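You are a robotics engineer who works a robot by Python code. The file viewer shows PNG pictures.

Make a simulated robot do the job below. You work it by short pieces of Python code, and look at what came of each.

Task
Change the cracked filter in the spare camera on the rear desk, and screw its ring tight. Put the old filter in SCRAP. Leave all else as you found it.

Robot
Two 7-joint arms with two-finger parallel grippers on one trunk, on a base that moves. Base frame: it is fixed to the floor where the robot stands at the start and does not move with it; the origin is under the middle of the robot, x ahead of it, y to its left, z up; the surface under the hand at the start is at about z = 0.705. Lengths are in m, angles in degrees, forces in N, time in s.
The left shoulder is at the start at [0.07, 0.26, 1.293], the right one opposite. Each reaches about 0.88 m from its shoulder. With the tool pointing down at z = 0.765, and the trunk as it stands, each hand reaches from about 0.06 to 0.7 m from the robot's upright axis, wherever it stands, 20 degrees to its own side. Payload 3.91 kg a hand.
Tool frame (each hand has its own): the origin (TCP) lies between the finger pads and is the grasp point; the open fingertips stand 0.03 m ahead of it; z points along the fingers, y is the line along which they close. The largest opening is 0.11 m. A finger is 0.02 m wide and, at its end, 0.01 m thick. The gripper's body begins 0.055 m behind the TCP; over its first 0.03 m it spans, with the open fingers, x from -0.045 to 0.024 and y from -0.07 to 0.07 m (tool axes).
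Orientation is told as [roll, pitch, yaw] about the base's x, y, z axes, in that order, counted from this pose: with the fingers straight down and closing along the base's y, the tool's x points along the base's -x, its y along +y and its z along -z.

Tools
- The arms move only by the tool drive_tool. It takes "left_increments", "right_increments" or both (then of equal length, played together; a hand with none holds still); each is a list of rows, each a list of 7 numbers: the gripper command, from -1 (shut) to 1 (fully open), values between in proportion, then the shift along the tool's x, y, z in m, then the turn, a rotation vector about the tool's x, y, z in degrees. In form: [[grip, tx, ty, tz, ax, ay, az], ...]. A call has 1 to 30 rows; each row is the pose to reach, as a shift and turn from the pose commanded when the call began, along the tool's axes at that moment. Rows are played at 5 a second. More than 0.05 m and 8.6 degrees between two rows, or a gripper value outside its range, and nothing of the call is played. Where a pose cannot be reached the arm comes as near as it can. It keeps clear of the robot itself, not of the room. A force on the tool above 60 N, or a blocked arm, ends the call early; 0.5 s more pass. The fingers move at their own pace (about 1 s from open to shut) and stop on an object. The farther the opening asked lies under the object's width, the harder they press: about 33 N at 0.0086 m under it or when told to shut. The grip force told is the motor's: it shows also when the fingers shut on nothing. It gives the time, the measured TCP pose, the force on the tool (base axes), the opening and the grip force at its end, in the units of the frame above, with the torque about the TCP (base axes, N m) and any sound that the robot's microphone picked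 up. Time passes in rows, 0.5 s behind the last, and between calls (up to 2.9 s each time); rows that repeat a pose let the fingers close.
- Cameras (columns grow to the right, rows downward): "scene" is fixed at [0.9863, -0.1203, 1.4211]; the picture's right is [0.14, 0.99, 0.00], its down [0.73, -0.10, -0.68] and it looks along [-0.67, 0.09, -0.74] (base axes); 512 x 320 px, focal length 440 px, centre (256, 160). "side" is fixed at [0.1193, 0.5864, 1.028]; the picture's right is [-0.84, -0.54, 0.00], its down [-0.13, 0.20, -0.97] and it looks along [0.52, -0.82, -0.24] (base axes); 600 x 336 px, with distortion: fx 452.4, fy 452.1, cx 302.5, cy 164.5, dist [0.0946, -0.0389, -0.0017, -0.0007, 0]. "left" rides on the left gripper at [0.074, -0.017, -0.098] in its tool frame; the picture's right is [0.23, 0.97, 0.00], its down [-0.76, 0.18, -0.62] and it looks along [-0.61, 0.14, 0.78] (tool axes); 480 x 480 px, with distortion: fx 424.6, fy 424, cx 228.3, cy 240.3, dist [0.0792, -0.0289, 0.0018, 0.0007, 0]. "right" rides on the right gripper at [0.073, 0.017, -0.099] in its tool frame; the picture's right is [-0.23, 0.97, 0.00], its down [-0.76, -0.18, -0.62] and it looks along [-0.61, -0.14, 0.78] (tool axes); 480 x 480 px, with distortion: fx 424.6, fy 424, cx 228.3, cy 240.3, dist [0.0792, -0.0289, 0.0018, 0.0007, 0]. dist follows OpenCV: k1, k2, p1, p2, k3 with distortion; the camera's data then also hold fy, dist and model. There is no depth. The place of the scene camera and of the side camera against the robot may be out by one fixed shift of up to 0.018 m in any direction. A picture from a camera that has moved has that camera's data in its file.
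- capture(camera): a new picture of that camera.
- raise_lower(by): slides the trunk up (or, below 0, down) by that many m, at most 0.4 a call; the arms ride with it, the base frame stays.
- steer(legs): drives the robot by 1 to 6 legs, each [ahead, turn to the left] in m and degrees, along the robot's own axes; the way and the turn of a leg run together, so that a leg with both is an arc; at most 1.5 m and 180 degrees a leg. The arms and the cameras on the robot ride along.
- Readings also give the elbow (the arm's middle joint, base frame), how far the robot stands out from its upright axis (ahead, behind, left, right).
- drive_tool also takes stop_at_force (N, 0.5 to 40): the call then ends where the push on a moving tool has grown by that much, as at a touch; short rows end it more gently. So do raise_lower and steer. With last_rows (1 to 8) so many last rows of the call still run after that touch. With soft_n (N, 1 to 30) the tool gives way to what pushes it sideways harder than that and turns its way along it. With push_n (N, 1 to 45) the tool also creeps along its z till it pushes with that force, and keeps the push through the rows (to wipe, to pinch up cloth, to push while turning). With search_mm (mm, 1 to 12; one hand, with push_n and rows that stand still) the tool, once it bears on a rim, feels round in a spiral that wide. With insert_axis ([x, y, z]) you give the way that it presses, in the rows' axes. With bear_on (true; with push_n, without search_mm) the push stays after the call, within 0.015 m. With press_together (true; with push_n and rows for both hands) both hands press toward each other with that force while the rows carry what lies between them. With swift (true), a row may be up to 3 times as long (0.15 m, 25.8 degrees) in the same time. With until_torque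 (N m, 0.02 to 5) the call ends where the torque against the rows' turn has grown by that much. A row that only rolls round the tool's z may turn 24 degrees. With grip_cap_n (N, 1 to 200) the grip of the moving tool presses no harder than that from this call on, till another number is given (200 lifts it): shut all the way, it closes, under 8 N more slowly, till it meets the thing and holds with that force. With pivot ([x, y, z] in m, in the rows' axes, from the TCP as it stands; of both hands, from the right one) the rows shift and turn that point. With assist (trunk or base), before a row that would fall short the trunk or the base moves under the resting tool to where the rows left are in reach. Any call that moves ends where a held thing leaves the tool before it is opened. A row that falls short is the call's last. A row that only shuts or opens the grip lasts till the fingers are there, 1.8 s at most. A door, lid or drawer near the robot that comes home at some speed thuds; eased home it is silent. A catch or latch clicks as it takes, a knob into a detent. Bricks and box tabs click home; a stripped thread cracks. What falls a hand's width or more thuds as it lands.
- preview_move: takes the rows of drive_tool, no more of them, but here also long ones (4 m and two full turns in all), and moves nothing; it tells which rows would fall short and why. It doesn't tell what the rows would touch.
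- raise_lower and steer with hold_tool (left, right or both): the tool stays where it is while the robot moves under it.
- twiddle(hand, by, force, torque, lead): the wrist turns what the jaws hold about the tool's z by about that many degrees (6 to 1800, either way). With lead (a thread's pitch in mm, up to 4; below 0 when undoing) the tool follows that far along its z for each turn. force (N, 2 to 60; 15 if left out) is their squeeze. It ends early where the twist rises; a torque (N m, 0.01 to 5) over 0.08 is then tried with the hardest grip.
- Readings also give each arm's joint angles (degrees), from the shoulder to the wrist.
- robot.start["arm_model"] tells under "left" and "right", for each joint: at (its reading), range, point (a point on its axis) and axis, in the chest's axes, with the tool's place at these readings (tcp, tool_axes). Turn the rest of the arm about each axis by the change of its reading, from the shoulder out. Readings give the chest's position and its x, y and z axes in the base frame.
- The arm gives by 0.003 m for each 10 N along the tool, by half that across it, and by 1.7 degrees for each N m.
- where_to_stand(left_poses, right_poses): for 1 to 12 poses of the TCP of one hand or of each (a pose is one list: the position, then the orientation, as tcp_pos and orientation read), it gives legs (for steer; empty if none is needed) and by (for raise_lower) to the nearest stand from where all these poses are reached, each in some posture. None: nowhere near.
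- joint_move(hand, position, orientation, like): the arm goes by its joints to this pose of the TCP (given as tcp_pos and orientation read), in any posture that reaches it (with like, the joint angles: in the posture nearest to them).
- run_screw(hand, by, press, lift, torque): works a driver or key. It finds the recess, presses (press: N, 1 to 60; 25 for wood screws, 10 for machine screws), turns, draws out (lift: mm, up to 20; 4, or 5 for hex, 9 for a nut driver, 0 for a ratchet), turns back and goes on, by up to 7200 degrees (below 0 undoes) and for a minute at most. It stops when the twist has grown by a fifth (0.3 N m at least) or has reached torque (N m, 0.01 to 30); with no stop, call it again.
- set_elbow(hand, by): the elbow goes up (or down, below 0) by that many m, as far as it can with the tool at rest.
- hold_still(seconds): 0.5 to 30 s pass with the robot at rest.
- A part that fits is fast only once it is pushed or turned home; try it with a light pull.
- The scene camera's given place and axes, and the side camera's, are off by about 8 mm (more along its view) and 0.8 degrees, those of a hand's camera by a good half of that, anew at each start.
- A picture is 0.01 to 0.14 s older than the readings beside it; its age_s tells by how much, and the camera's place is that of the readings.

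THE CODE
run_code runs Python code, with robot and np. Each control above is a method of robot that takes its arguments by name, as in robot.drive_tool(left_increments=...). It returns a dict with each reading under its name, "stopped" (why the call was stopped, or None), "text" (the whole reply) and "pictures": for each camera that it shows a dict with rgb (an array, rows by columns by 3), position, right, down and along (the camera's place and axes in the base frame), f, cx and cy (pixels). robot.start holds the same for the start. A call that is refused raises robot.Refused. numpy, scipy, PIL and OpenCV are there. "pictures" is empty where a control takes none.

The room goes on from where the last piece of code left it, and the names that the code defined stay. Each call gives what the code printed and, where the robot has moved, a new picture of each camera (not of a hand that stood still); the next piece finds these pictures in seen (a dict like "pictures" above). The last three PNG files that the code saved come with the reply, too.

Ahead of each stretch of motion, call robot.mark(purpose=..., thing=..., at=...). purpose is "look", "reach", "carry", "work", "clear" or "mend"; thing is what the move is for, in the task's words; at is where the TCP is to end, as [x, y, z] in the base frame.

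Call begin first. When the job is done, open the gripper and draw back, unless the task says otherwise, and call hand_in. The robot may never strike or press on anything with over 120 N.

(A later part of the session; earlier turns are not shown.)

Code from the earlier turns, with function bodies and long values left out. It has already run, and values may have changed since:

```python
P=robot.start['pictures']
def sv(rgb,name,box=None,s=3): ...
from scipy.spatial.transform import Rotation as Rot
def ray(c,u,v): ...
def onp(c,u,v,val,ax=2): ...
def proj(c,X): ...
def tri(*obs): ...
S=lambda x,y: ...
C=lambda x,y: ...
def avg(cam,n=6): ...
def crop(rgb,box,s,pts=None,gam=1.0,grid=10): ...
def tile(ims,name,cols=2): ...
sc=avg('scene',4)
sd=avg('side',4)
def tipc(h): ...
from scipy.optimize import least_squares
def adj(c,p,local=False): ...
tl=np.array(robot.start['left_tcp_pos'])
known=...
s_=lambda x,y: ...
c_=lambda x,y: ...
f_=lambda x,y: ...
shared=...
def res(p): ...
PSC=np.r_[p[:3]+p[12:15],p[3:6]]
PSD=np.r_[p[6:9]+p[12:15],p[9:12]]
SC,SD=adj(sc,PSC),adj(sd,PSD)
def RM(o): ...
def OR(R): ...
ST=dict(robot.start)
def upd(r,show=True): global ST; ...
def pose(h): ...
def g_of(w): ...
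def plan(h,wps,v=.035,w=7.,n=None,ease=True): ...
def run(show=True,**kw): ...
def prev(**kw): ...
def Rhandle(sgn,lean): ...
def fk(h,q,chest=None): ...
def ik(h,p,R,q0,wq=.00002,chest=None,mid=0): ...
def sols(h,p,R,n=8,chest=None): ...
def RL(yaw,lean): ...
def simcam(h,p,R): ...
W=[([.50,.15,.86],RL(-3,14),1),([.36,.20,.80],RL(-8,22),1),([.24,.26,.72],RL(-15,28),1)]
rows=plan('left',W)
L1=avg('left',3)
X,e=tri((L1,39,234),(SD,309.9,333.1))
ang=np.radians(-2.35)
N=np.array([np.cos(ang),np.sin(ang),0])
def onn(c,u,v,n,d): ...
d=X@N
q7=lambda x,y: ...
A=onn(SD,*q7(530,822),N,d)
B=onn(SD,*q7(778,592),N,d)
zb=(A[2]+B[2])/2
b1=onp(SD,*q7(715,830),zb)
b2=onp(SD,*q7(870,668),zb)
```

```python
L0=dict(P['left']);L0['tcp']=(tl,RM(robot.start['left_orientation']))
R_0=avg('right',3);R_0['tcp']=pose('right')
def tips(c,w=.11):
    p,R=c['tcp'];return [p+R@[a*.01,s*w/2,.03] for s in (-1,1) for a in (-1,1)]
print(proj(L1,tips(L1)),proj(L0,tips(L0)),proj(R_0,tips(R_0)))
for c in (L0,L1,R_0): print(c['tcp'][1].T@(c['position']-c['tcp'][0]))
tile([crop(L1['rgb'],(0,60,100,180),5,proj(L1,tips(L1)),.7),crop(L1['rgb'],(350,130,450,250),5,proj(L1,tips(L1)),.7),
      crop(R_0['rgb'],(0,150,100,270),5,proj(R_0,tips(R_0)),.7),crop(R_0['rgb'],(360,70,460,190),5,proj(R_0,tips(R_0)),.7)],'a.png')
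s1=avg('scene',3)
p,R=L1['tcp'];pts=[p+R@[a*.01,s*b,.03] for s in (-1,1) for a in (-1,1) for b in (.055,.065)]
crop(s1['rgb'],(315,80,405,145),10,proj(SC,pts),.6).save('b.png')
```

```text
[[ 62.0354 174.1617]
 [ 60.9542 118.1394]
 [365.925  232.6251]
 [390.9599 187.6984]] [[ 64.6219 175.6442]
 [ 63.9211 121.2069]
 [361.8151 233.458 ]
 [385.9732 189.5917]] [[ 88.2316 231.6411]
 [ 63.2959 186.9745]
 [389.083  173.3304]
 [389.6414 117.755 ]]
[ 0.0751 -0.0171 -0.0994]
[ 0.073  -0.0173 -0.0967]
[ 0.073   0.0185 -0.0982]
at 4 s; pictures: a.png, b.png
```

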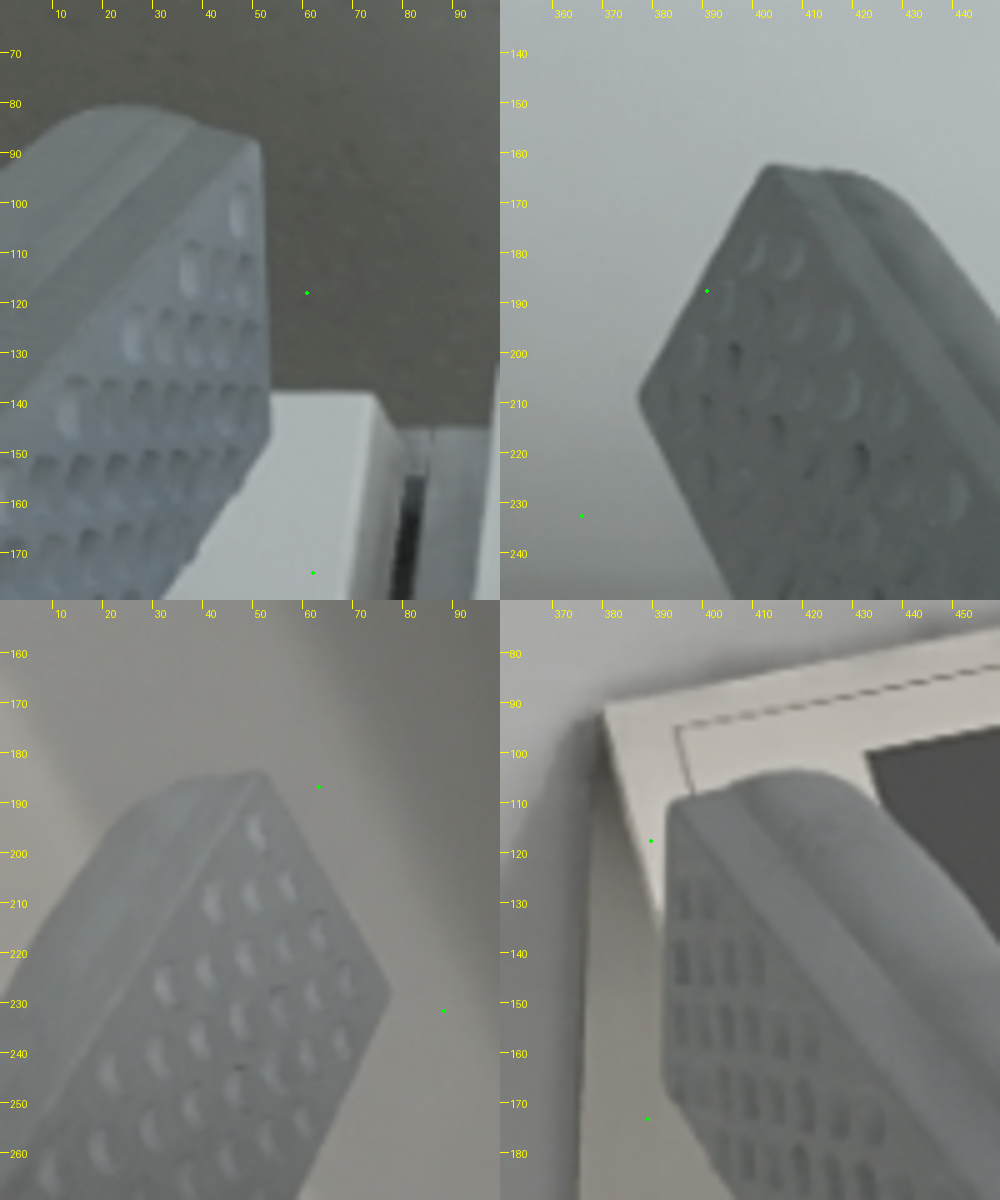

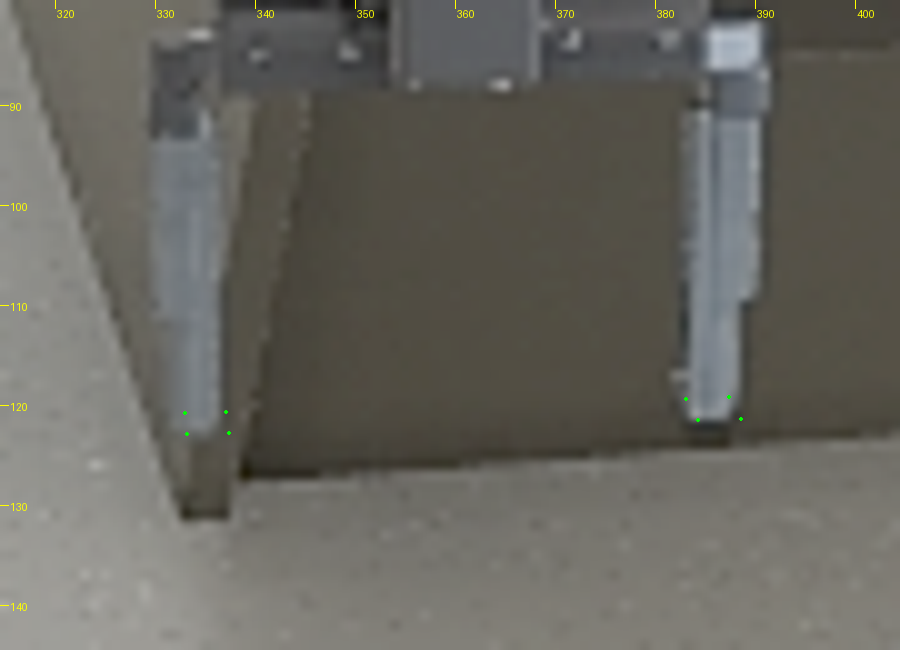

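```python
def orth(M): u,_,vt=np.linalg.svd(M);return u@vt
MNT={'left':(np.array([.074,-.017,-.098]),orth(L0['tcp'][1].T@np.stack([L0['right'],L0['down'],L0['along']],1))),
     'right':(np.array([.073,.017,-.099]),orth(R_0['tcp'][1].T@np.stack([R_0['right'],R_0['down'],R_0['along']],1)))}
CP={'scene':PSC,'side':PSD,'left':np.zeros(6),'right':np.zeros(6)}
L0['cam']=L1['cam']='left';R_0['cam']='right';sc['cam']='scene';sd['cam']='side'
def cal(c,cp=None):
    cp=cp or CP;k=c['cam']
    if k in MNT:
        c=dict(c);p,R=c['tcp'];c['position']=p+R@MNT[k][0];c['right'],c['down'],c['along']=(R@MNT[k][1]).T
        return adj(c,cp[k],True)
    return adj(c,cp[k])
def shot(k,n=3):
    c=avg(k,n);c['cam']=k
    if k in MNT: c['tcp']=pose(k);c['w']=ST[k+'_width']
    return c
V={'sc':sc,'sd':sd,'L0':L0,'L1':L1,'R0':R_0}
KN=[({'scene':'sc','side':'sd'}[k],X,uv,.7) for k,X,uv in known]
p,R=L1['tcp'];KN+=[('sc',p+R@[-.01,-.06,.03],(334.1,123.1),.6),('sc',p+R@[-.01,.06,.03],(385.6,121.6),.6)]
TIP={'L1':[(54,147),(52,87.5),(376.8,209),(403.5,161.5)],'R0':[(78.5,228.5),(52,183),(392,167),(393,109.5)]}
PT={n:dict(obs=[('sd',a,.6),('sc',b,.6)],desk=bool(z)) for n,(a,b,z) in shared.items()}
PT['label']=dict(obs=[('L1',(39.5,233.5),2),('sd',(309.9,333.1),.7)],desk=False)
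PT['shl']=dict(obs=[('L0',(370,108),2),('sd',f_(315,703),1)],desk=True)
PT['shr']=dict(obs=[('R0',(380,91),2),('sd',(294.3,198),1.5)],desk=True)
EDGE=[('L1',(300,298.5),2),('L1',(420,297.5),2),('sc',(68.8,187.8),.6),('sc',(290,170.5),.6),('sc',(510,153.1),.6),('sd',s_(1362,232),.6),('sd',s_(630,825),.6),('sd',s_(345,1056),.6)]
def BA(show=True):
    global CP,PX,DESK,SC,SD
    names=list(PT)
    X0=np.array([tri(*[(cal(V[v]),*uv) for v,uv,s in PT[n]['obs']])[0] for n in names])
    def cp(p): return {'scene':np.r_[p[:3]+p[12:15],p[3:6]],'side':np.r_[p[6:9]+p[12:15],p[9:12]],'left':p[15:21],'right':p[21:27]}
    def res(p):
        c_p=cp(p);cs={k:cal(v,c_p) for k,v in V.items()}
        zd,x0,sl,tz=p[27:31]
        hs=np.array([.004,.004,.007,.006,.006,.006])
        r=[p[:3]/.007,p[3:6]/.009,p[6:9]/.007,p[9:12]/.009,p[12:15]/.008,p[15:21]/hs,p[21:27]/hs,[(zd-.705)/.004,(tz-.03)/.001]]
        for k,X,uv,s in KN: r.append((proj(cs[k],X)[0]-uv)/s)
        for k,uv in TIP.items():
            a_,R=V[k]['tcp'];r.append((proj(cs[k],[a_+R@[a*.01,s*.055,tz] for s in (-1,1) for a in (-1,1)])-uv).ravel()/1.)
        for k,uv,s in EDGE:
            o,d=ray(cs[k],*uv);n=np.cross(np.array([x0,0,zd])-o,[sl,1,0]);r.append([n@d/np.linalg.norm(n)*430/s])
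        for n,X in zip(names,p[31:].reshape(-1,3)):
            for v,uv,s in PT[n]['obs']: r.append((proj(cs[v],X)[0]-uv)/s)
            if PT[n]['desk']: r.append([(X[2]-zd)/.001])
        return np.concatenate(r)
    o=least_squares(res,np.r_[np.zeros(27),.705,.39,.04,.03,X0.ravel()],loss='soft_l1',f_scale=2);p=o.x
    CP=cp(p);PX=dict(zip(names,p[31:].reshape(-1,3)));DESK=p[27:31];SC,SD=cal(sc),cal(sd)
    if show: print(o.cost,CP,DESK);print(PX)
    return o
o=BA()
X=PX['label'];d=X@N
A=onn(SD,*q7(530,822),N,d);B=onn(SD,*q7(778,592),N,d);print('d',d,'posts',A,B)
zb=(A[2]+B[2])/2
b1=onp(SD,*q7(715,830),zb);b2=onp(SD,*q7(870,668),zb);print('bar',b1,b2,b1@N,b2@N)
print('drawer corners',onn(cal(L1),74,138,N,d),onn(SD,*q7(973,603),N,d))
```

```text
22.137508827362716 {'scene': array([ 0.0117,  0.0094, -0.0052,  0.0003,  0.0126,  0.0079]), 'side': array([ 0.0013,  0.0071, -0.0021, -0.0029,  0.0017,  0.0035]), 'left': array([-0.0005,  0.0066,  0.0089, -0.0084, -0.0058,  0.0072]), 'right': array([ 0.0027,  0.    ,  0.0061, -0.0026,  0.0008,  0.0012])} [0.7036 0.3895 0.0425 0.0295]
{'ring': array([ 0.5356, -0.0927,  0.8015]), 'pnl': array([ 0.4832, -0.0416,  0.7135]), 'pnr': array([ 0.4793, -0.14  ,  0.7128]), 'pfl': array([ 0.5909, -0.0456,  0.7118]), 'pflb': array([ 0.5911, -0.046 ,  0.704 ]), 'tab': array([ 0.5378, -0.0309,  0.7084]), 'corner': array([ 0.3724, -0.4059,  0.7037]), 'sheet': array([ 0.7869, -0.1994,  0.9688]), 'label': array([0.4111, 0.1191, 0.6479]), 'shl': array([0.6573, 0.224 , 0.7045]), 'shr': array([ 0.6416, -0.1932,  0.7041])}
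d 0.40585516329269483 posts [ 0.4057 -0.0128  0.6307] [ 0.4    -0.1512  0.6309]
bar [ 0.3683 -0.0326  0.6308] [ 0.3651 -0.125   0.6308] 0.3693563046484357 0.3699291399490418
drawer corners [0.4117 0.1332 0.5663] [ 0.3938 -0.3016  0.5648]
at 4 s; pictures: none, as the robot has not moved
```

```python
bar=np.array([.3665,-.08,.631]);Rh=Rhandle(-1,32);zt=Rh[:,2]
G=bar-.015*zt;pre=G-.055*zt
W=[([.28,.08,.715],Rot.from_euler('y',-30,degrees=True).as_matrix()@RM([0,0,-58]),.3),(pre,Rh,g_of(.034))]
for pl in (.16,.2,.24):
    prev(left=plan('left',W+[(G,None,None),(G-pl*N,None,None)]))
rows=plan('left',W);prev(left=rows)
robot.mark(purpose='reach',thing='desk drawer handle',at=G.tolist())
r=run(left=rows)
L2=shot('left');s2=shot('side');c2=shot('scene')
pts=[A,B,b1,b2,bar]
crop(L2['rgb'],(0,0,480,360),2.5,proj(cal(L2),pts),.7,20).save('a.png')
```

```text
left hand would fall short: row 22 (row 22: the arm would meet the robot's body; short by 0.013 m and 0.0 degrees; the last pose is in reach with the trunk moved by -0.05 m; with assist the robot looks for a place from which the rows are in reach)
left hand would fall short: row 22, 23 (row 22: the arm would meet the robot's body; short by 0.026 m and 0.0 degrees; the last pose is in reach with the trunk moved by -0.1 m; with assist the robot looks for a place from which the rows are in reach)
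left hand would fall short: row 22, 23, 24, 25 (row 22: the arm would meet the robot's body; short by 0.007 m and 0.0 degrees; the last pose is in reach with the trunk moved by -0.15 m; with assist the robot looks for a place from which the rows are in reach)
every row is in reach
time_s: 8.4
left_tcp_pos: [0.3308, -0.0798, 0.6885]
left_orientation: [31.6, 0.1, -92.3]
left_force: [-0.1, -0.5, 0.0]
left_wrist_torque: [0.01, -0.03, -0.01]
left_width: 0.0342
left_finger_force: 0.1
left_joint angles: [13.0, -6.2, -91.1, 70.4, 53.7, -66.8, -52.6]
left_elbow: [0.1515, 0.1873, 0.9276]
right_tcp_pos: [0.5668, -0.2999, 0.9459]
right_orientation: [0.0, -0.1, -0.1]
right_force: [0.2, -0.6, -0.6]
right_wrist_torque: [0.01, 0.02, -0.02]
right_width: 0.1102
right_finger_force: 0.0
right_joint angles: [81.1, 35.2, -90.2, 81.8, -83.7, -6.4, 136.3]
right_elbow: [0.3917, -0.4513, 1.239]
left joints allow a turn about the tool's z of: [250.0, 0.0]
trunk travel left (down, up): [-0.803, 0.137]
robot x, y, heading: [0.0024, -0.001, -0.0]
stands out: [0.631, 0.284, 0.323, 0.523]
chest position: [-0.0015, -0.0003, 1.2931]
chest axes: [[1.0, 0.0, -0.0001], [0.0, 1.0, -0.0003], [0.0001, 0.0003, 1.0]]
at 8 s; pictures: scene, left, side, a.png
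```

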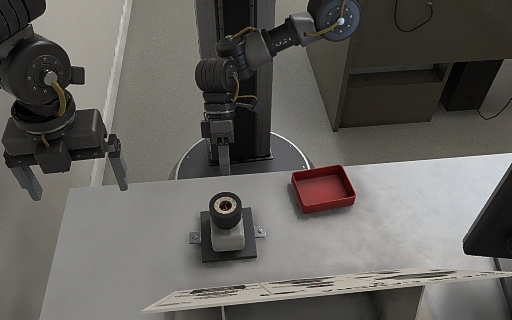

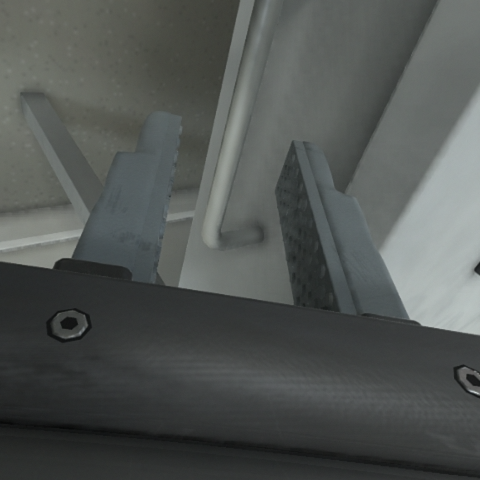

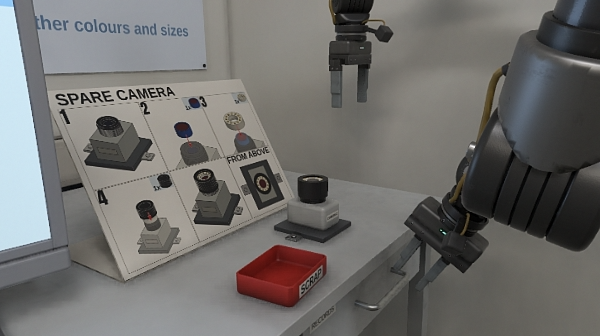

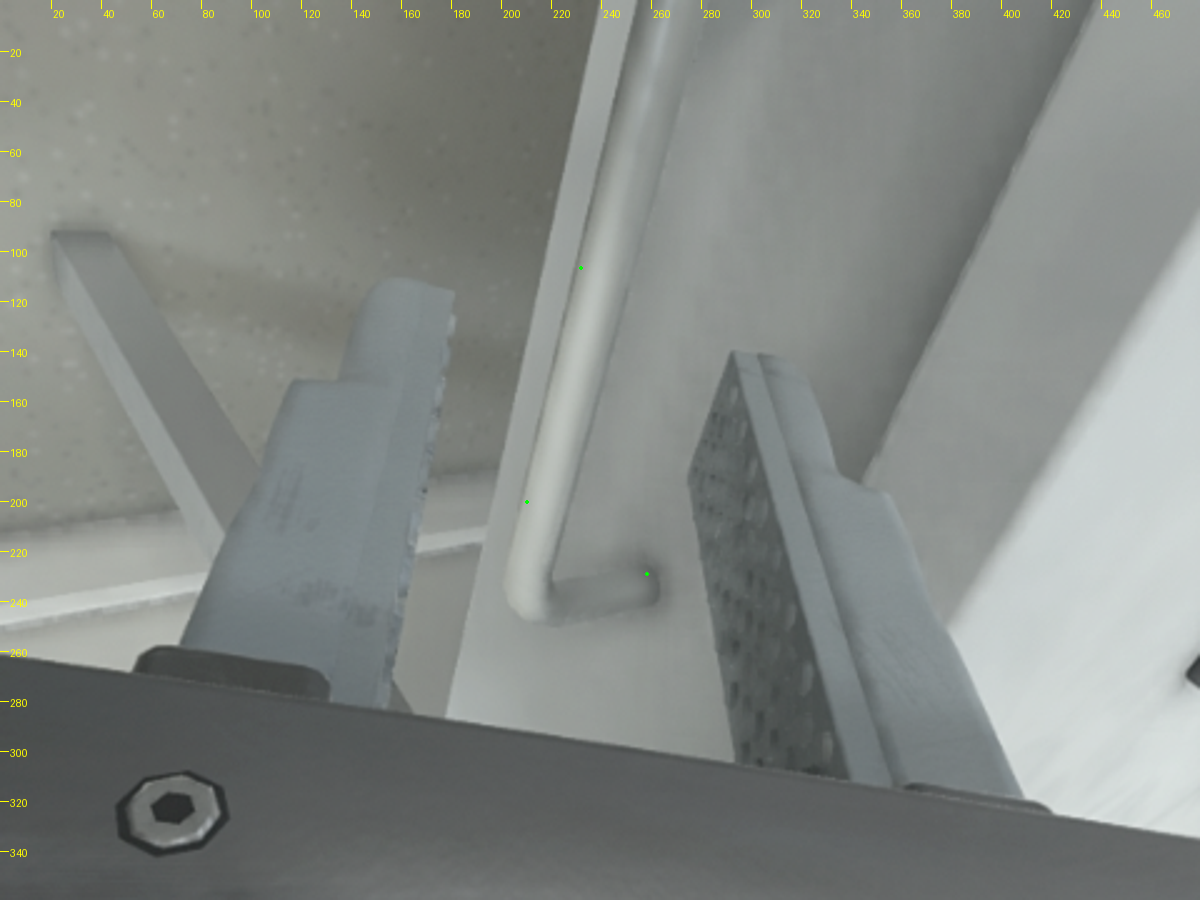

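```python
V['L2']=L2
PT['postB']=dict(obs=[('L2',(258,233),3),('sd',q7(778,592),.7)],desk=False)
EDGE+=[('L2',(379,253),2),('L2',(478,88),2)]
o=BA()
B=PX['postB'];c=cal(L2)
# bar = intersection of the two planes
def plane(c,a,b):
    o,r1=ray(c,*a);_,r2=ray(c,*b);n=np.cross(r1,r2);n/=np.linalg.norm(n);return n,n@o
n1,d1=plane(c,(241,105),(217,200));n2,d2=plane(SD,q7(715,830),q7(870,668))
def barat(y): return np.linalg.solve(np.array([n1,n2,[0,1,0]]),[d1,d2,y])
print(barat(-.04),barat(-.08),barat(-.12))
for y in (-.08,-.055):
  for lean in (32,26):
    Rh=Rhandle(-1,lean);G=barat(y)-.015*Rh[:,2]
    rows=plan('left',[(G,Rh,None)],n=3);p0,Ra=pose('left')
    rows+=[[rows[-1][0],*((G-k*.02*N-p0)@Ra),*rows[-1][4:]] for k in range(1,14)]
    print(y,lean);prev(left=rows)
```

```text
22.3499779838355 {'scene': array([ 0.0116,  0.0093, -0.0051,  0.0001,  0.0127,  0.0077]), 'side': array([ 0.0025,  0.0066, -0.0027, -0.0023,  0.0023,  0.0036]), 'left': array([-0.0004,  0.0064,  0.0089, -0.0101, -0.0061,  0.0071]), 'right': array([ 0.0027, -0.    ,  0.0061, -0.0027,  0.0009,  0.0012])} [0.704  0.3899 0.0421 0.0296]
{'ring': array([ 0.5358, -0.0927,  0.8018]), 'pnl': array([ 0.4836, -0.0416,  0.7138]), 'pnr': array([ 0.4796, -0.14  ,  0.7132]), 'pfl': array([ 0.5911, -0.0456,  0.7122]), 'pflb': array([ 0.5913, -0.046 ,  0.7044]), 'tab': array([ 0.5381, -0.031 ,  0.7087]), 'corner': array([ 0.3728, -0.4056,  0.7041]), 'sheet': array([ 0.7869, -0.1994,  0.9689]), 'label': array([0.4118, 0.1186, 0.648 ]), 'shl': array([0.6574, 0.2237, 0.7049]), 'shr': array([ 0.6415, -0.1933,  0.7045]), 'postB': array([ 0.4025, -0.1565,  0.6285])}
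[ 0.3434 -0.04    0.668 ] [ 0.3451 -0.08    0.6635] [ 0.3469 -0.12    0.6589]
-0.08 32
left hand would fall short: row 12, 13, 14, 15, 16 (row 12: the arm would meet the robot's body; short by 0.02 m and 0.0 degrees; no clear posture reaches the last pose from here; it does with the base -0.2 m ahead and 0.0 to the left; it does with the tool turned by [1.0, 30.0, 0.0] degrees about the base axes; with assist the robot looks for a place from which the rows are in reach)
-0.08 26
left hand would fall short: row 14, 15, 16 (row 14: the arm would meet the robot's body; short by 0.011 m and 0.0 degrees; the last pose is in reach with the trunk moved by -0.1 m; with assist the robot looks for a place from which the rows are in reach)
-0.055 32
left hand would fall short: row 14, 15, 16 (row 14: the arm would meet the robot's body; short by 0.017 m and 0.0 degrees; no clear posture reaches the last pose from here; it does with the base -0.1 m ahead and 0.0 to the left; it does with the tool turned by [1.0, 30.0, 0.0] degrees about the base axes; with assist the robot looks for a place from which the rows are in reach)
-0.055 26
every row is in reach
at 8 s; pictures: scene, side
```

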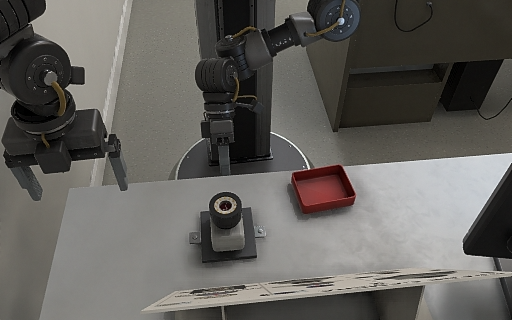

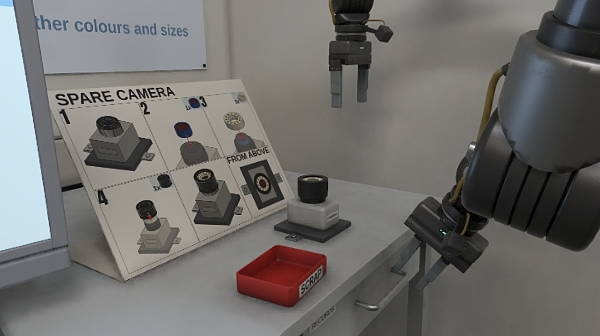

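```python
def barat(y): return np.linalg.solve(np.array([n1,[0,0,1],[0,1,0]]),[d1,.629,y])
print(barat(-.04),barat(-.08),barat(-.12),B@N)
for y in (-.08,-.06):
  for lean in (30,25):
    Rh=Rhandle(-1,lean);G=barat(y)-.016*Rh[:,2]
    print('edges in tool', [(np.array([.39+.042*y,y,z])-G)@Rh for z in (.704,.68)])
    rows=plan('left',[(G,Rh,None)],n=3);p0,Ra=pose('left')
    rows+=[[rows[-1][0],*((G-k*.02*N-p0)@Ra),*rows[-1][4:]] for k in range(1,14)]
    print(y,lean);prev(left=rows)
```

```text
[ 0.3742 -0.04    0.629 ] [ 0.3723 -0.08    0.629 ] [ 0.3705 -0.12    0.629 ] 0.4086101799311131
edges in tool [array([ 0.0006,  0.0499, -0.0418]), array([ 0.0006,  0.0379, -0.021 ])]
-0.08 30
left hand would fall short: row 13, 14, 15, 16 (row 13: the arm would meet the robot's body; short by 0.015 m and 0.0 degrees; the last pose is in reach with the trunk moved by -0.1 m; with assist the robot looks for a place from which the rows are in reach)
edges in tool [array([ 0.0006,  0.0446, -0.0459]), array([ 0.0006,  0.0345, -0.0242])]
-0.08 25
left hand would fall short: row 16 (row 16: the arm would meet the robot's body; short by 0.017 m and 0.0 degrees; the last pose is in reach with the trunk moved by -0.05 m; with assist the robot looks for a place from which the rows are in reach)
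edges in tool [array([ 0.0006,  0.0498, -0.0419]), array([ 0.0006,  0.0378, -0.0211])]
-0.06 30
left hand would fall short: row 15, 16 (row 15: the arm would meet the robot's body; short by 0.019 m and 0.0 degrees; the last pose is in reach with the trunk moved by -0.1 m; with assist the robot looks for a place from which the rows are in reach)
edges in tool [array([ 0.0006,  0.0445, -0.046 ]), array([ 0.0006,  0.0344, -0.0242])]
-0.06 25
every row is in reach
at 8 s; pictures: scene, side
```

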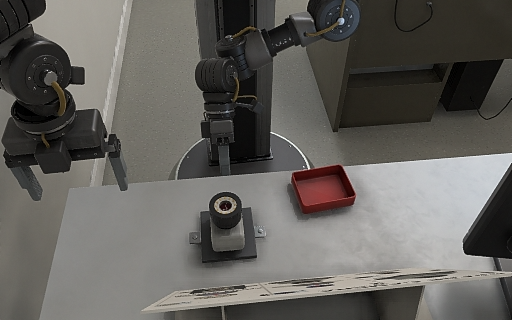

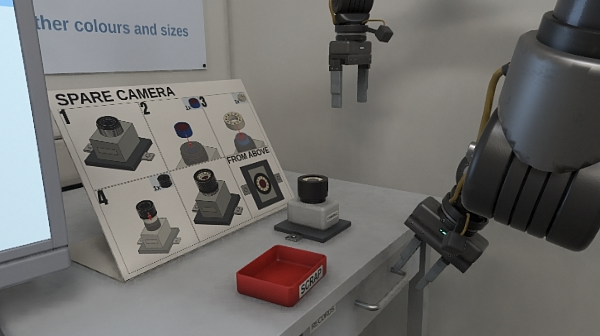

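```python
Rh=Rhandle(-1,28);G=barat(-.06)-.016*Rh[:,2]
robot.mark(purpose='reach',thing='desk drawer handle',at=G.tolist())
rows=plan('left',[(G-.025*Rh[:,2],Rh,g_of(.028)),(G,Rh,None)],v=.012)
r=run(left=rows,stop_at_force=8,show=False);print(r['stopped'],r['left_tcp_pos'],r['left_force'])
if not r['stopped']:
    r=run(left=[[-1,0,0,0,0,0,0]])
```

```text
None [0.3662, -0.0579, 0.6452] [0.8, -0.4, 0.1]
time_s: 12.5
left_tcp_pos: [0.3666, -0.0575, 0.645]
left_orientation: [27.9, 0.2, -92.2]
left_force: [0.9, 0.2, 0.6]
left_mean force: [-0.13, 0.02, 0.2]
left_wrist_torque: [0.0, -0.06, 0.03]
left_width: 0.0098
left_finger_force: 33.0
left_joint angles: [11.0, -5.8, -76.0, 62.9, 35.3, -58.3, -48.0]
left_elbow: [0.1477, 0.1891, 0.9263]
right_tcp_pos: [0.5669, -0.3003, 0.9457]
right_orientation: [0.0, 0.0, -0.1]
right_force: [0.2, -0.6, 0.1]
right_mean force: [0.07, 0.06, 0.05]
right_wrist_torque: [-0.02, 0.0, 0.01]
right_width: 0.1102
right_finger_force: 0.0
right_joint angles: [81.1, 35.2, -90.2, 81.8, -83.7, -6.4, 136.3]
right_elbow: [0.3917, -0.4513, 1.239]
left joints allow a turn about the tool's z of: [230.0, 0.0]
trunk travel left (down, up): [-0.803, 0.137]
robot x, y, heading: [0.0024, -0.001, -0.0]
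stands out: [0.631, 0.284, 0.323, 0.524]
chest position: [-0.0014, -0.0008, 1.2931]
chest axes: [[1.0, 0.0, -0.0002], [0.0, 1.0, 0.0001], [0.0002, -0.0001, 1.0]]
at 13 s; pictures: scene, left, side
```

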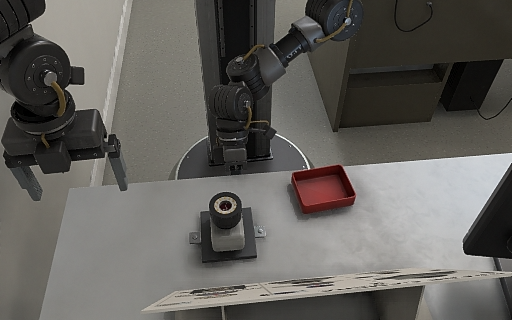

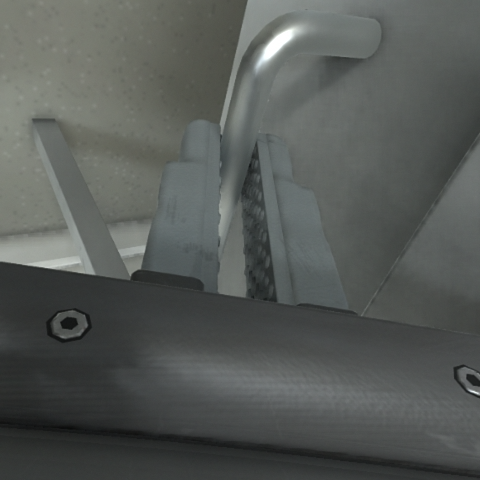

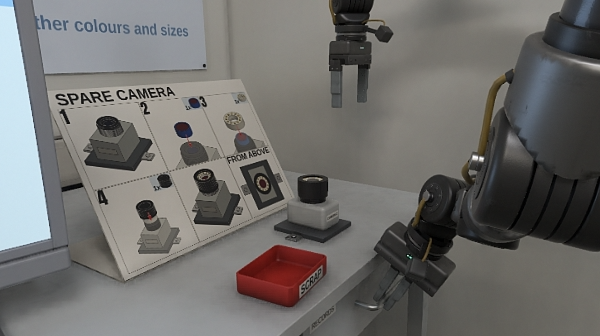

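```python
L3=shot('left',2)
for c in (L0,L1,L2,L3): print(c['tcp'][1].T@(c['position']-c['tcp'][0]))
Gclosed,Rgrip=pose('left')
robot.mark(purpose='work',thing='desk drawer',at=(Gclosed-.21*N).tolist())
r=run(left=plan('left',[(Gclosed-.02*N,None,None)],n=4,ease=False),stop_at_force=25,show=False);print(r['stopped'],r['left_tcp_pos'],r['left_force'])
if not r['stopped']:
    rows=plan('left',[(pose('left')[0]-.19*N,None,None)],n=15);prev(left=rows)
    r=run(left=rows,soft_n=8)
```

```text
[ 0.0751 -0.0171 -0.0994]
[ 0.073  -0.0173 -0.0967]
[ 0.0749 -0.0173 -0.0968]
[ 0.0765 -0.0184 -0.0974]
None [0.3463, -0.0557, 0.6443] [3.6, -0.4, -3.2]
every row is in reach
time_s: 17.3
left_tcp_pos: [0.1567, -0.0485, 0.6426]
left_orientation: [28.2, 0.1, -92.1]
left_force: [3.9, 0.2, -4.3]
left_wrist_torque: [-0.04, -0.07, 0.11]
left_width: 0.0098
left_finger_force: 33.0
left_joint angles: [-1.7, -4.1, -103.3, 68.6, 70.5, -59.8, -55.1]
left_elbow: [0.0522, 0.2053, 0.9179]
right_tcp_pos: [0.5672, -0.3002, 0.9455]
right_orientation: [0.0, 0.0, -0.1]
right_force: [0.2, -0.3, -0.3]
right_wrist_torque: [0.03, 0.0, 0.02]
right_width: 0.1102
right_finger_force: 0.1
right_joint angles: [81.1, 35.2, -90.2, 81.8, -83.7, -6.4, 136.3]
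right_elbow: [0.3917, -0.4513, 1.239]
left joints allow a turn about the tool's z of: [220.0, -80.0]
trunk travel left (down, up): [-0.803, 0.137]
robot x, y, heading: [0.0024, -0.001, -0.0]
stands out: [0.632, 0.284, 0.323, 0.524]
chest position: [-0.0009, -0.0007, 1.2932]
chest axes: [[1.0, 0.0, -0.0006], [0.0, 1.0, 0.0], [0.0006, 0.0, 1.0]]
at 17 s; pictures: scene, left, side
```

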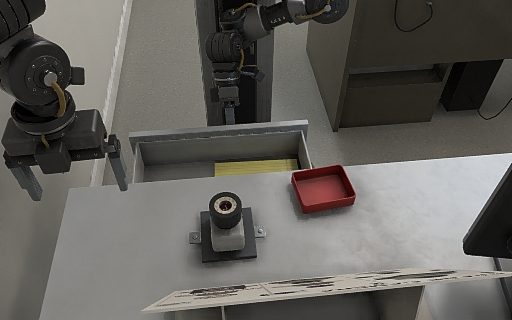

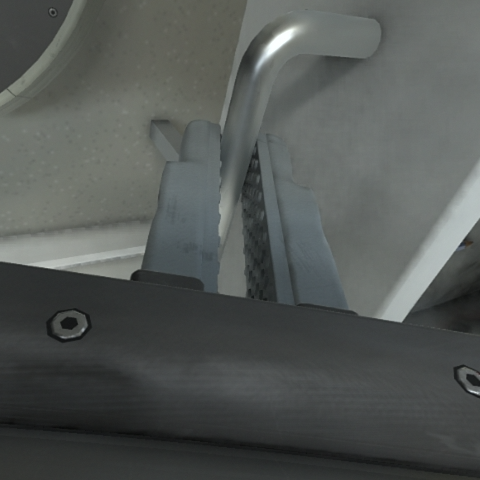

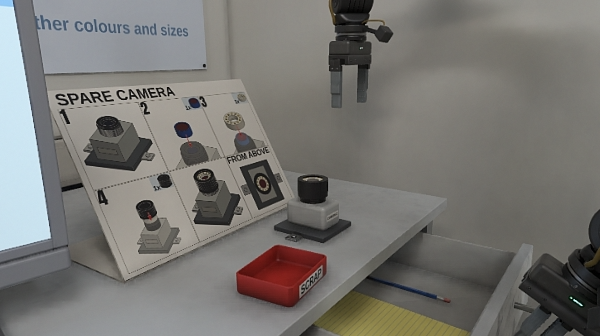

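```python
s3=shot('side');c3=shot('scene');L4=shot('left')
crop(s3['rgb'],(300,220,550,336),5,None,.5).save('a.png')
crop(c3['rgb'],(120,100,330,200),6,None,.5).save('b.png')
crop(c3['rgb'],(130,240,512,320),3.6,None,.5,0).save('c.png')
for uv in ((368,277),(450,301),(352,291),(312,323),(470,333),(390,262)): print(uv,onp(SD,*uv,.585))
```

```text
(368, 277) [ 0.4586 -0.1817  0.585 ]
(450, 301) [ 0.2975 -0.1799  0.585 ]
(352, 291) [ 0.4613 -0.1151  0.585 ]
(312, 323) [0.4717 0.0139 0.585 ]
(470, 333) [ 0.2457 -0.1005  0.585 ]
(390, 262) [ 0.4466 -0.2687  0.585 ]
at 17 s; pictures: a.png, b.png, c.png
```

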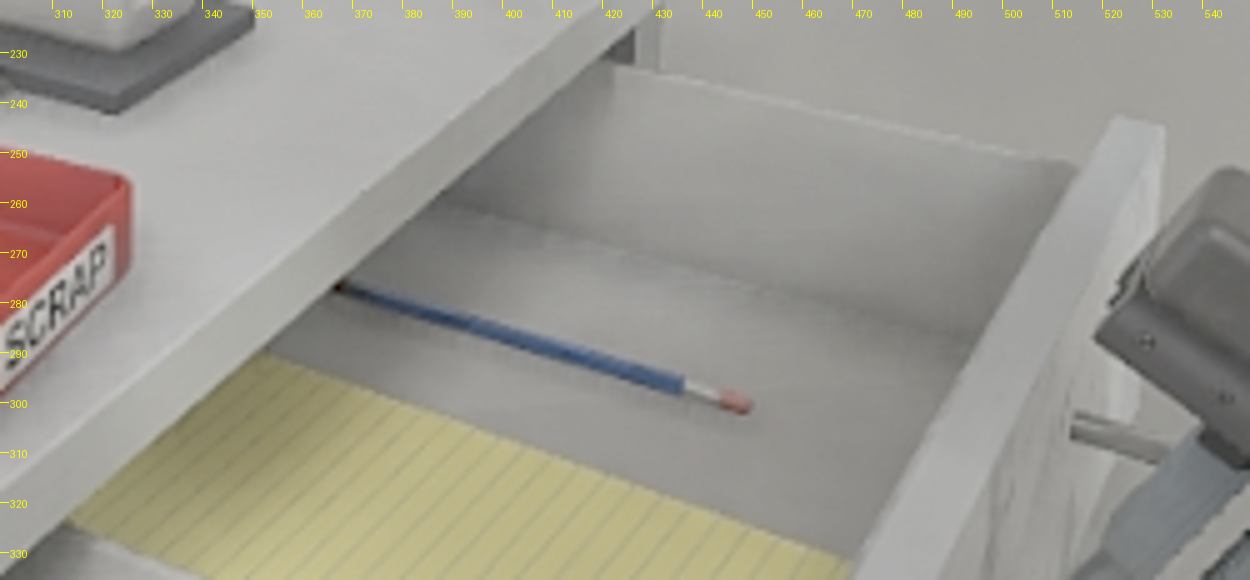

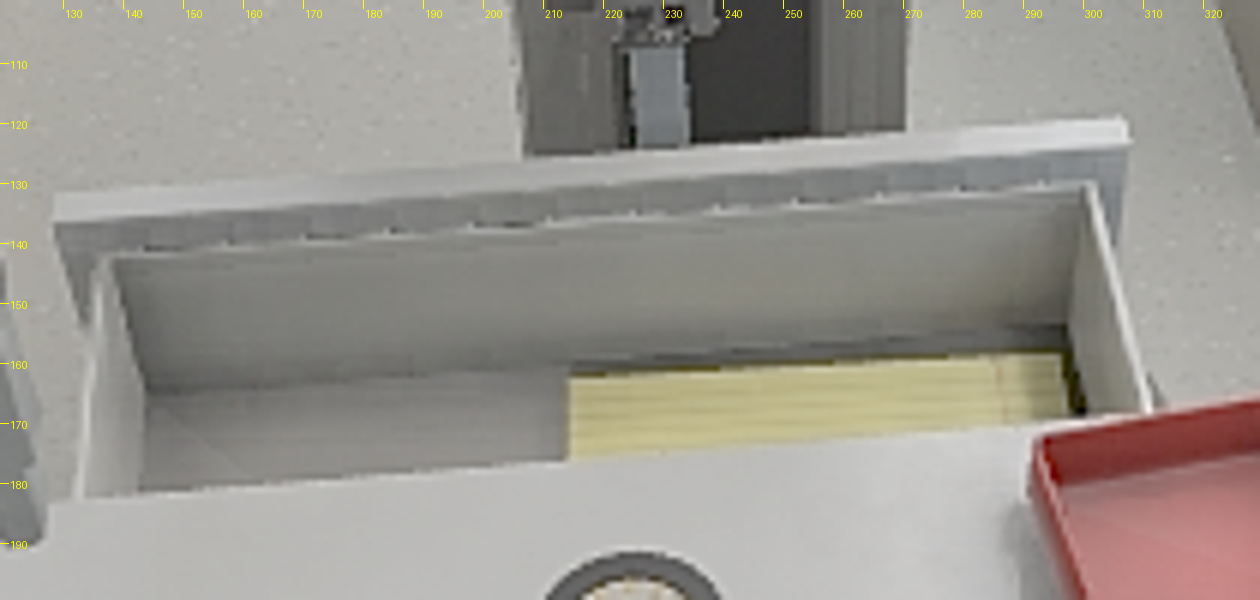

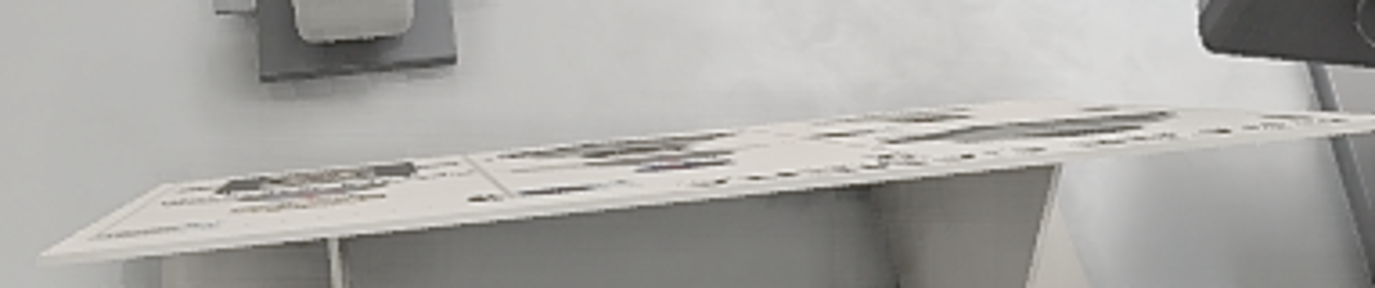

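```python
print('far leg',onp(cal(L1),435,119,0))
robot.mark(purpose='work',thing='desk drawer (shut it)',at=Gclosed.tolist())
r=run(left=plan('left',[(pose('left')[0]+.10*N,None,None)],n=8),soft_n=8,show=False);print(r['stopped'],r['left_tcp_pos'],r['left_force'])
s3=shot('side',2)
crop(s3['rgb'],(280,220,530,336),5,None,.5).save('a.png')
```

```text
far leg [1.1439 0.8107 0.    ]
None [0.2542, -0.0532, 0.6436] [-2.7, 2.8, -3.5]
at 19 s; pictures: scene, left, side, a.png
```

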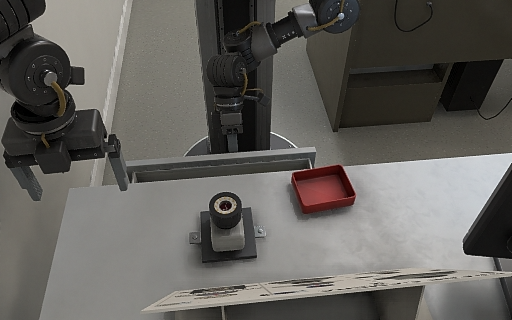

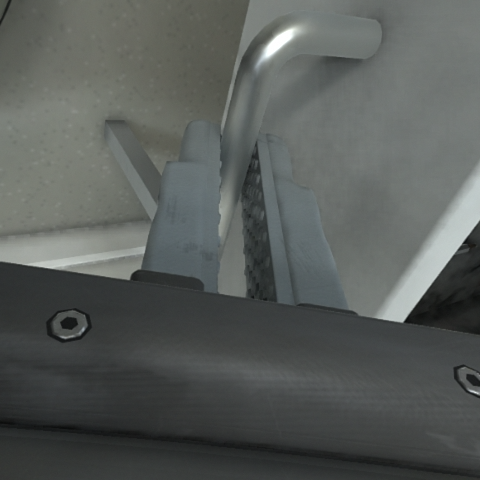

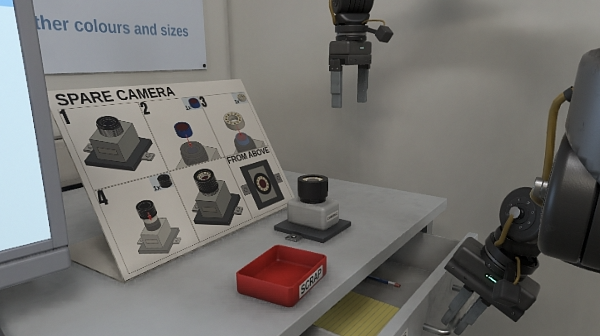

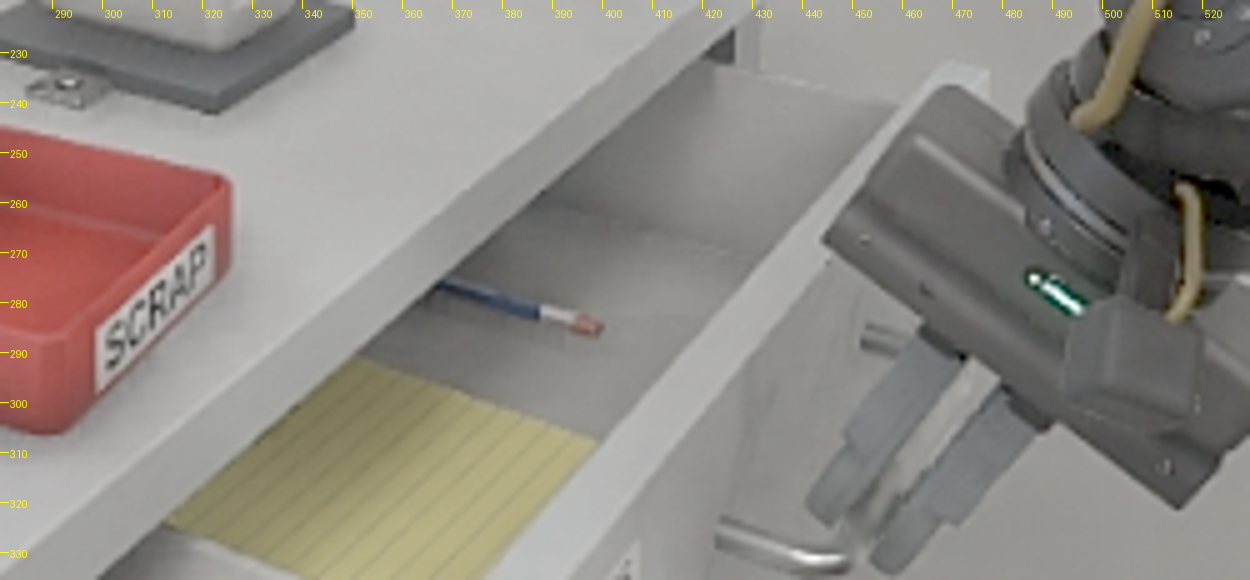

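```python
r=run(left=plan('left',[(Gclosed-.015*N,None,None)],n=8),soft_n=8,show=False);print(r['stopped'],r['left_tcp_pos'],r['left_force'])
r=run(left=plan('left',[(pose('left')[0]+.021*N,None,None)],n=8,ease=False),stop_at_force=9)
```

```text
None [0.3521, -0.0567, 0.644] [-2.4, 0.7, -7.8]
time_s: 23.6
left_tcp_pos: [0.3678, -0.0574, 0.6444]
left_orientation: [27.1, 0.1, -92.0]
left_force: [-2.6, 3.2, -0.1]
left_wrist_torque: [0.09, 0.14, 0.0]
left_width: 0.0098
left_finger_force: 32.7
left_joint angles: [10.5, -6.3, -74.1, 62.9, 35.0, -58.6, -49.6]
left_elbow: [0.1439, 0.1874, 0.9278]
right_tcp_pos: [0.5668, -0.3001, 0.9457]
right_orientation: [0.0, -0.1, -0.1]
right_force: [0.3, -0.1, -0.4]
right_wrist_torque: [-0.03, -0.02, -0.01]
right_width: 0.1102
right_finger_force: 0.0
right_joint angles: [81.1, 35.2, -90.2, 81.8, -83.7, -6.4, 136.3]
right_elbow: [0.3936, -0.4516, 1.2434]
left joints allow a turn about the tool's z of: [230.0, 0.0]
trunk travel left (down, up): [-0.802, 0.138]
robot x, y, heading: [0.0025, -0.001, -0.0]
stands out: [0.631, 0.284, 0.323, 0.523]
chest position: [-0.0015, -0.0005, 1.2932]
chest axes: [[1.0, 0.0001, 0.0], [-0.0001, 1.0, -0.0001], [0.0, 0.0001, 1.0]]
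heard: click
stopped in row 8 (left hand): the force on the tool changed by as much as was asked; the commanded pose now lies on the row's line, as far along as the tool got
at 24 s; pictures: scene, left, side
```

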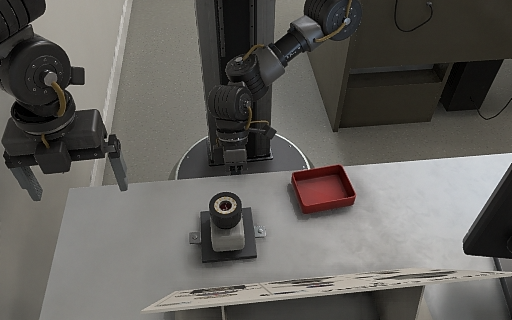

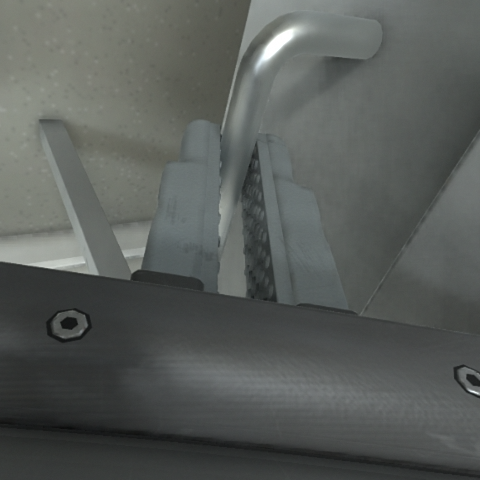

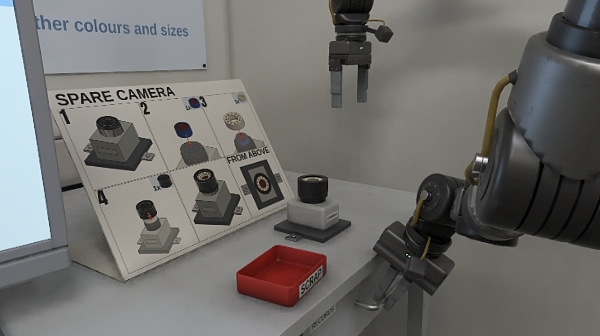

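```python
def RY(yaw,lean): return RM([0,-lean,yaw])
p0,Ra=pose('left')
for tgt in ([.33,.2,.95],[.35,.28,.95],[.35,.33,1.0]):
  for yaw in (65,):
    W=[(p0,None,g_of(.028)),(p0-.05*Ra[:,2],None,None),([.32,.06,.80],RY(-35,20),.5),(tgt,RY(yaw,48),1)]
    rows=plan('left',W);print(len(rows),np.abs(np.diff(np.array(rows)[:,4:],axis=0)).max());prev(left=rows)
    c=simcam('left',np.array(tgt),RY(yaw,48))
    print(proj(c,[[.42,.55,.705],[.42,.85,.705],[.65,.5,.705],[.65,.85,.705],[0,2.5,.9]]).round(0).tolist())
```

```text
30 8.910311041011099
left hand would fall short: row 23, 24, 25, 26, 27, 28, 29, 30 (row 23: the arm would meet the robot's body; short by 0.011 m and 6.0 degrees; the last pose is in reach with the trunk moved by -0.3 m; with assist the robot looks for a place from which the rows are in reach)
[[272.0, 59.0], [301.0, 145.0], [79.0, 32.0], [187.0, 136.0], [412.0, 293.0]]
30 8.910311041011099
left hand would fall short: row 24, 25, 26, 27, 28, 29, 30 (row 24: joint 3, 6 at its end (1 is at the shoulder); short by 0.015 m and 7.0 degrees; the last pose is in reach with the trunk moved by -0.05 m; with assist the robot looks for a place from which the rows are in reach)
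[[278.0, 15.0], [307.0, 129.0], [47.0, -15.0], [180.0, 121.0], [419.0, 293.0]]
30 8.910311041011099
left hand would fall short: row 22, 23, 24, 25, 26, 27, 28, 29, 30 (row 22: joint 4 at its end (1 is at the shoulder); short by 0.02 m and 6.0 degrees; the last pose is in reach with the trunk moved by -0.35 m; with assist the robot looks for a place from which the rows are in reach)
[[279.0, -78.0], [310.0, 86.0], [19.0, -108.0], [174.0, 81.0], [422.0, 283.0]]
at 24 s; pictures: scene, side
```

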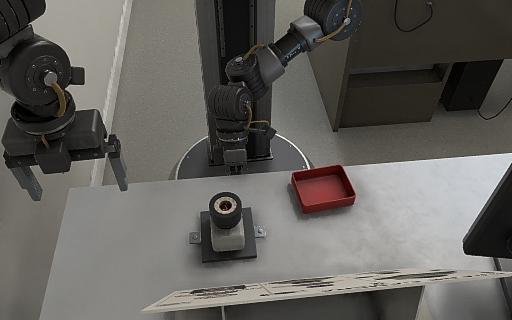

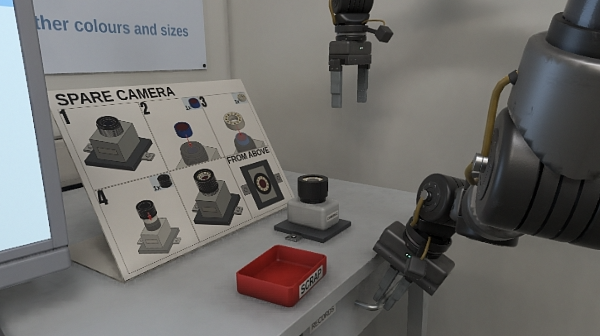

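```python
def RU(az,el,roll=0):
    z=np.array([np.cos(np.radians(az))*np.cos(np.radians(el)),np.sin(np.radians(az))*np.cos(np.radians(el)),np.sin(np.radians(el))])
    x=np.array([0,0,1.])-z*z[2];x/=np.linalg.norm(x)
    return np.stack([x,np.cross(z,x),z],1)@Rot.from_euler('z',roll,degrees=True).as_matrix()
tp=[[.42,.55,.705],[.42,.85,.705],[.65,.5,.705],[.65,.85,.705],[0,2.5,.9]]
for mid,tgt,R in [(RY(-35,20),[.36,.33,.88],RY(65,48)),(RY(-35,20),[.40,.36,.90],RY(68,48)),(RY(-35,20),[.3,.42,.88],RY(65,50))]:
    W=[(p0-.05*Ra[:,2],None,None),([.32,.08,.78],mid,.5),(tgt,R,1)]
    rows=plan('left',W);prev(left=rows)
    print(proj(simcam('left',np.array(tgt),R),tp).round(0).tolist())
for tgt,R in [([.33,.35,.88],RU(80,8)),([.33,.4,.9],RU(85,8))]:
    W=[(p0-.05*Ra[:,2],None,None),(tgt,R,1)]
    rows=plan('left',W);prev(left=rows)
    print(proj(simcam('left',np.array(tgt),R),tp).round(0).tolist())
for tgt,R in [([.52,-.08,1.0],RY(105,50)),([.5,-.05,1.05],RY(110,50))]:
    rows=plan('right',[(tgt,R,1)]);prev(right=rows)
    print(proj(simcam('right',np.array(tgt),R),tp).round(0).tolist())
    q,e=ik('right',np.array(tgt),R,np.array(ST['right_joint angles']));print(q.round(0),e,fk('right',q)[2][3])
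```

```text
left hand would fall short: row 27, 28, 29, 30 (row 27: joint 6 at its end (1 is at the shoulder); short by 0.012 m and 6.0 degrees; the last pose is in reach with the trunk moved by 0.1 m; with assist the robot looks for a place from which the rows are in reach)
[[267.0, 58.0], [303.0, 162.0], [2.0, 20.0], [167.0, 150.0], [421.0, 308.0]]
left hand would fall short: row 27, 28, 29, 30 (row 27: joint 6 at its end (1 is at the shoulder); short by 0.007 m and 3.0 degrees; the last pose is in reach with the trunk moved by 0.1 m; with assist the robot looks for a place from which the rows are in reach)
[[302.0, 11.0], [313.0, 143.0], [-3.0, -40.0], [166.0, 130.0], [405.0, 301.0]]
every row is in reach
[[158.0, -29.0], [255.0, 127.0], [-170.0, -76.0], [108.0, 114.0], [411.0, 293.0]]
left hand would fall short: row 9, 10, 11, 12, 13, 14, 15, 16, 17, 18, 19, 20 (row 9: the arm would meet the robot's body; short by 0.026 m and 5.0 degrees; no clear posture reaches the last pose from here; it does with the tool turned by [21.0, -1.0, -21.0] degrees about the base axes; with assist the robot looks for a place from which the rows are in reach)
[[235.0, 290.0], [193.0, 167.0], [468.0, 336.0], [327.0, 185.0], [47.0, -52.0]]
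left hand would fall short: row 8, 9, 10, 11, 12, 13, 14, 15, 16, 17, 18, 19, 20 (row 8: the arm would meet the robot's body; short by 0.016 m and 2.0 degrees; the last pose is in reach with the trunk moved by -0.6 m; with assist the robot looks for a place from which the rows are in reach)
[[258.0, 352.0], [222.0, 199.0], [527.0, 421.0], [364.0, 221.0], [94.0, -32.0]]
every row is in reach
[[215.0, 90.0], [205.0, 140.0], [77.0, 95.0], [112.0, 153.0], [260.0, 235.0]]
[ 77.  33. -89.  90. -49.  26.  46.] 1.1739243676992246e-05 [ 0.3936 -0.4405  1.2167]
every row is in reach
[[170.0, 61.0], [162.0, 122.0], [17.0, 54.0], [62.0, 131.0], [221.0, 234.0]]
[ 80.  30. -85.  94. -54.  27.  50.] 1.1180778826172241e-05 [ 0.4056 -0.4252  1.2366]
at 24 s; pictures: scene, side
```

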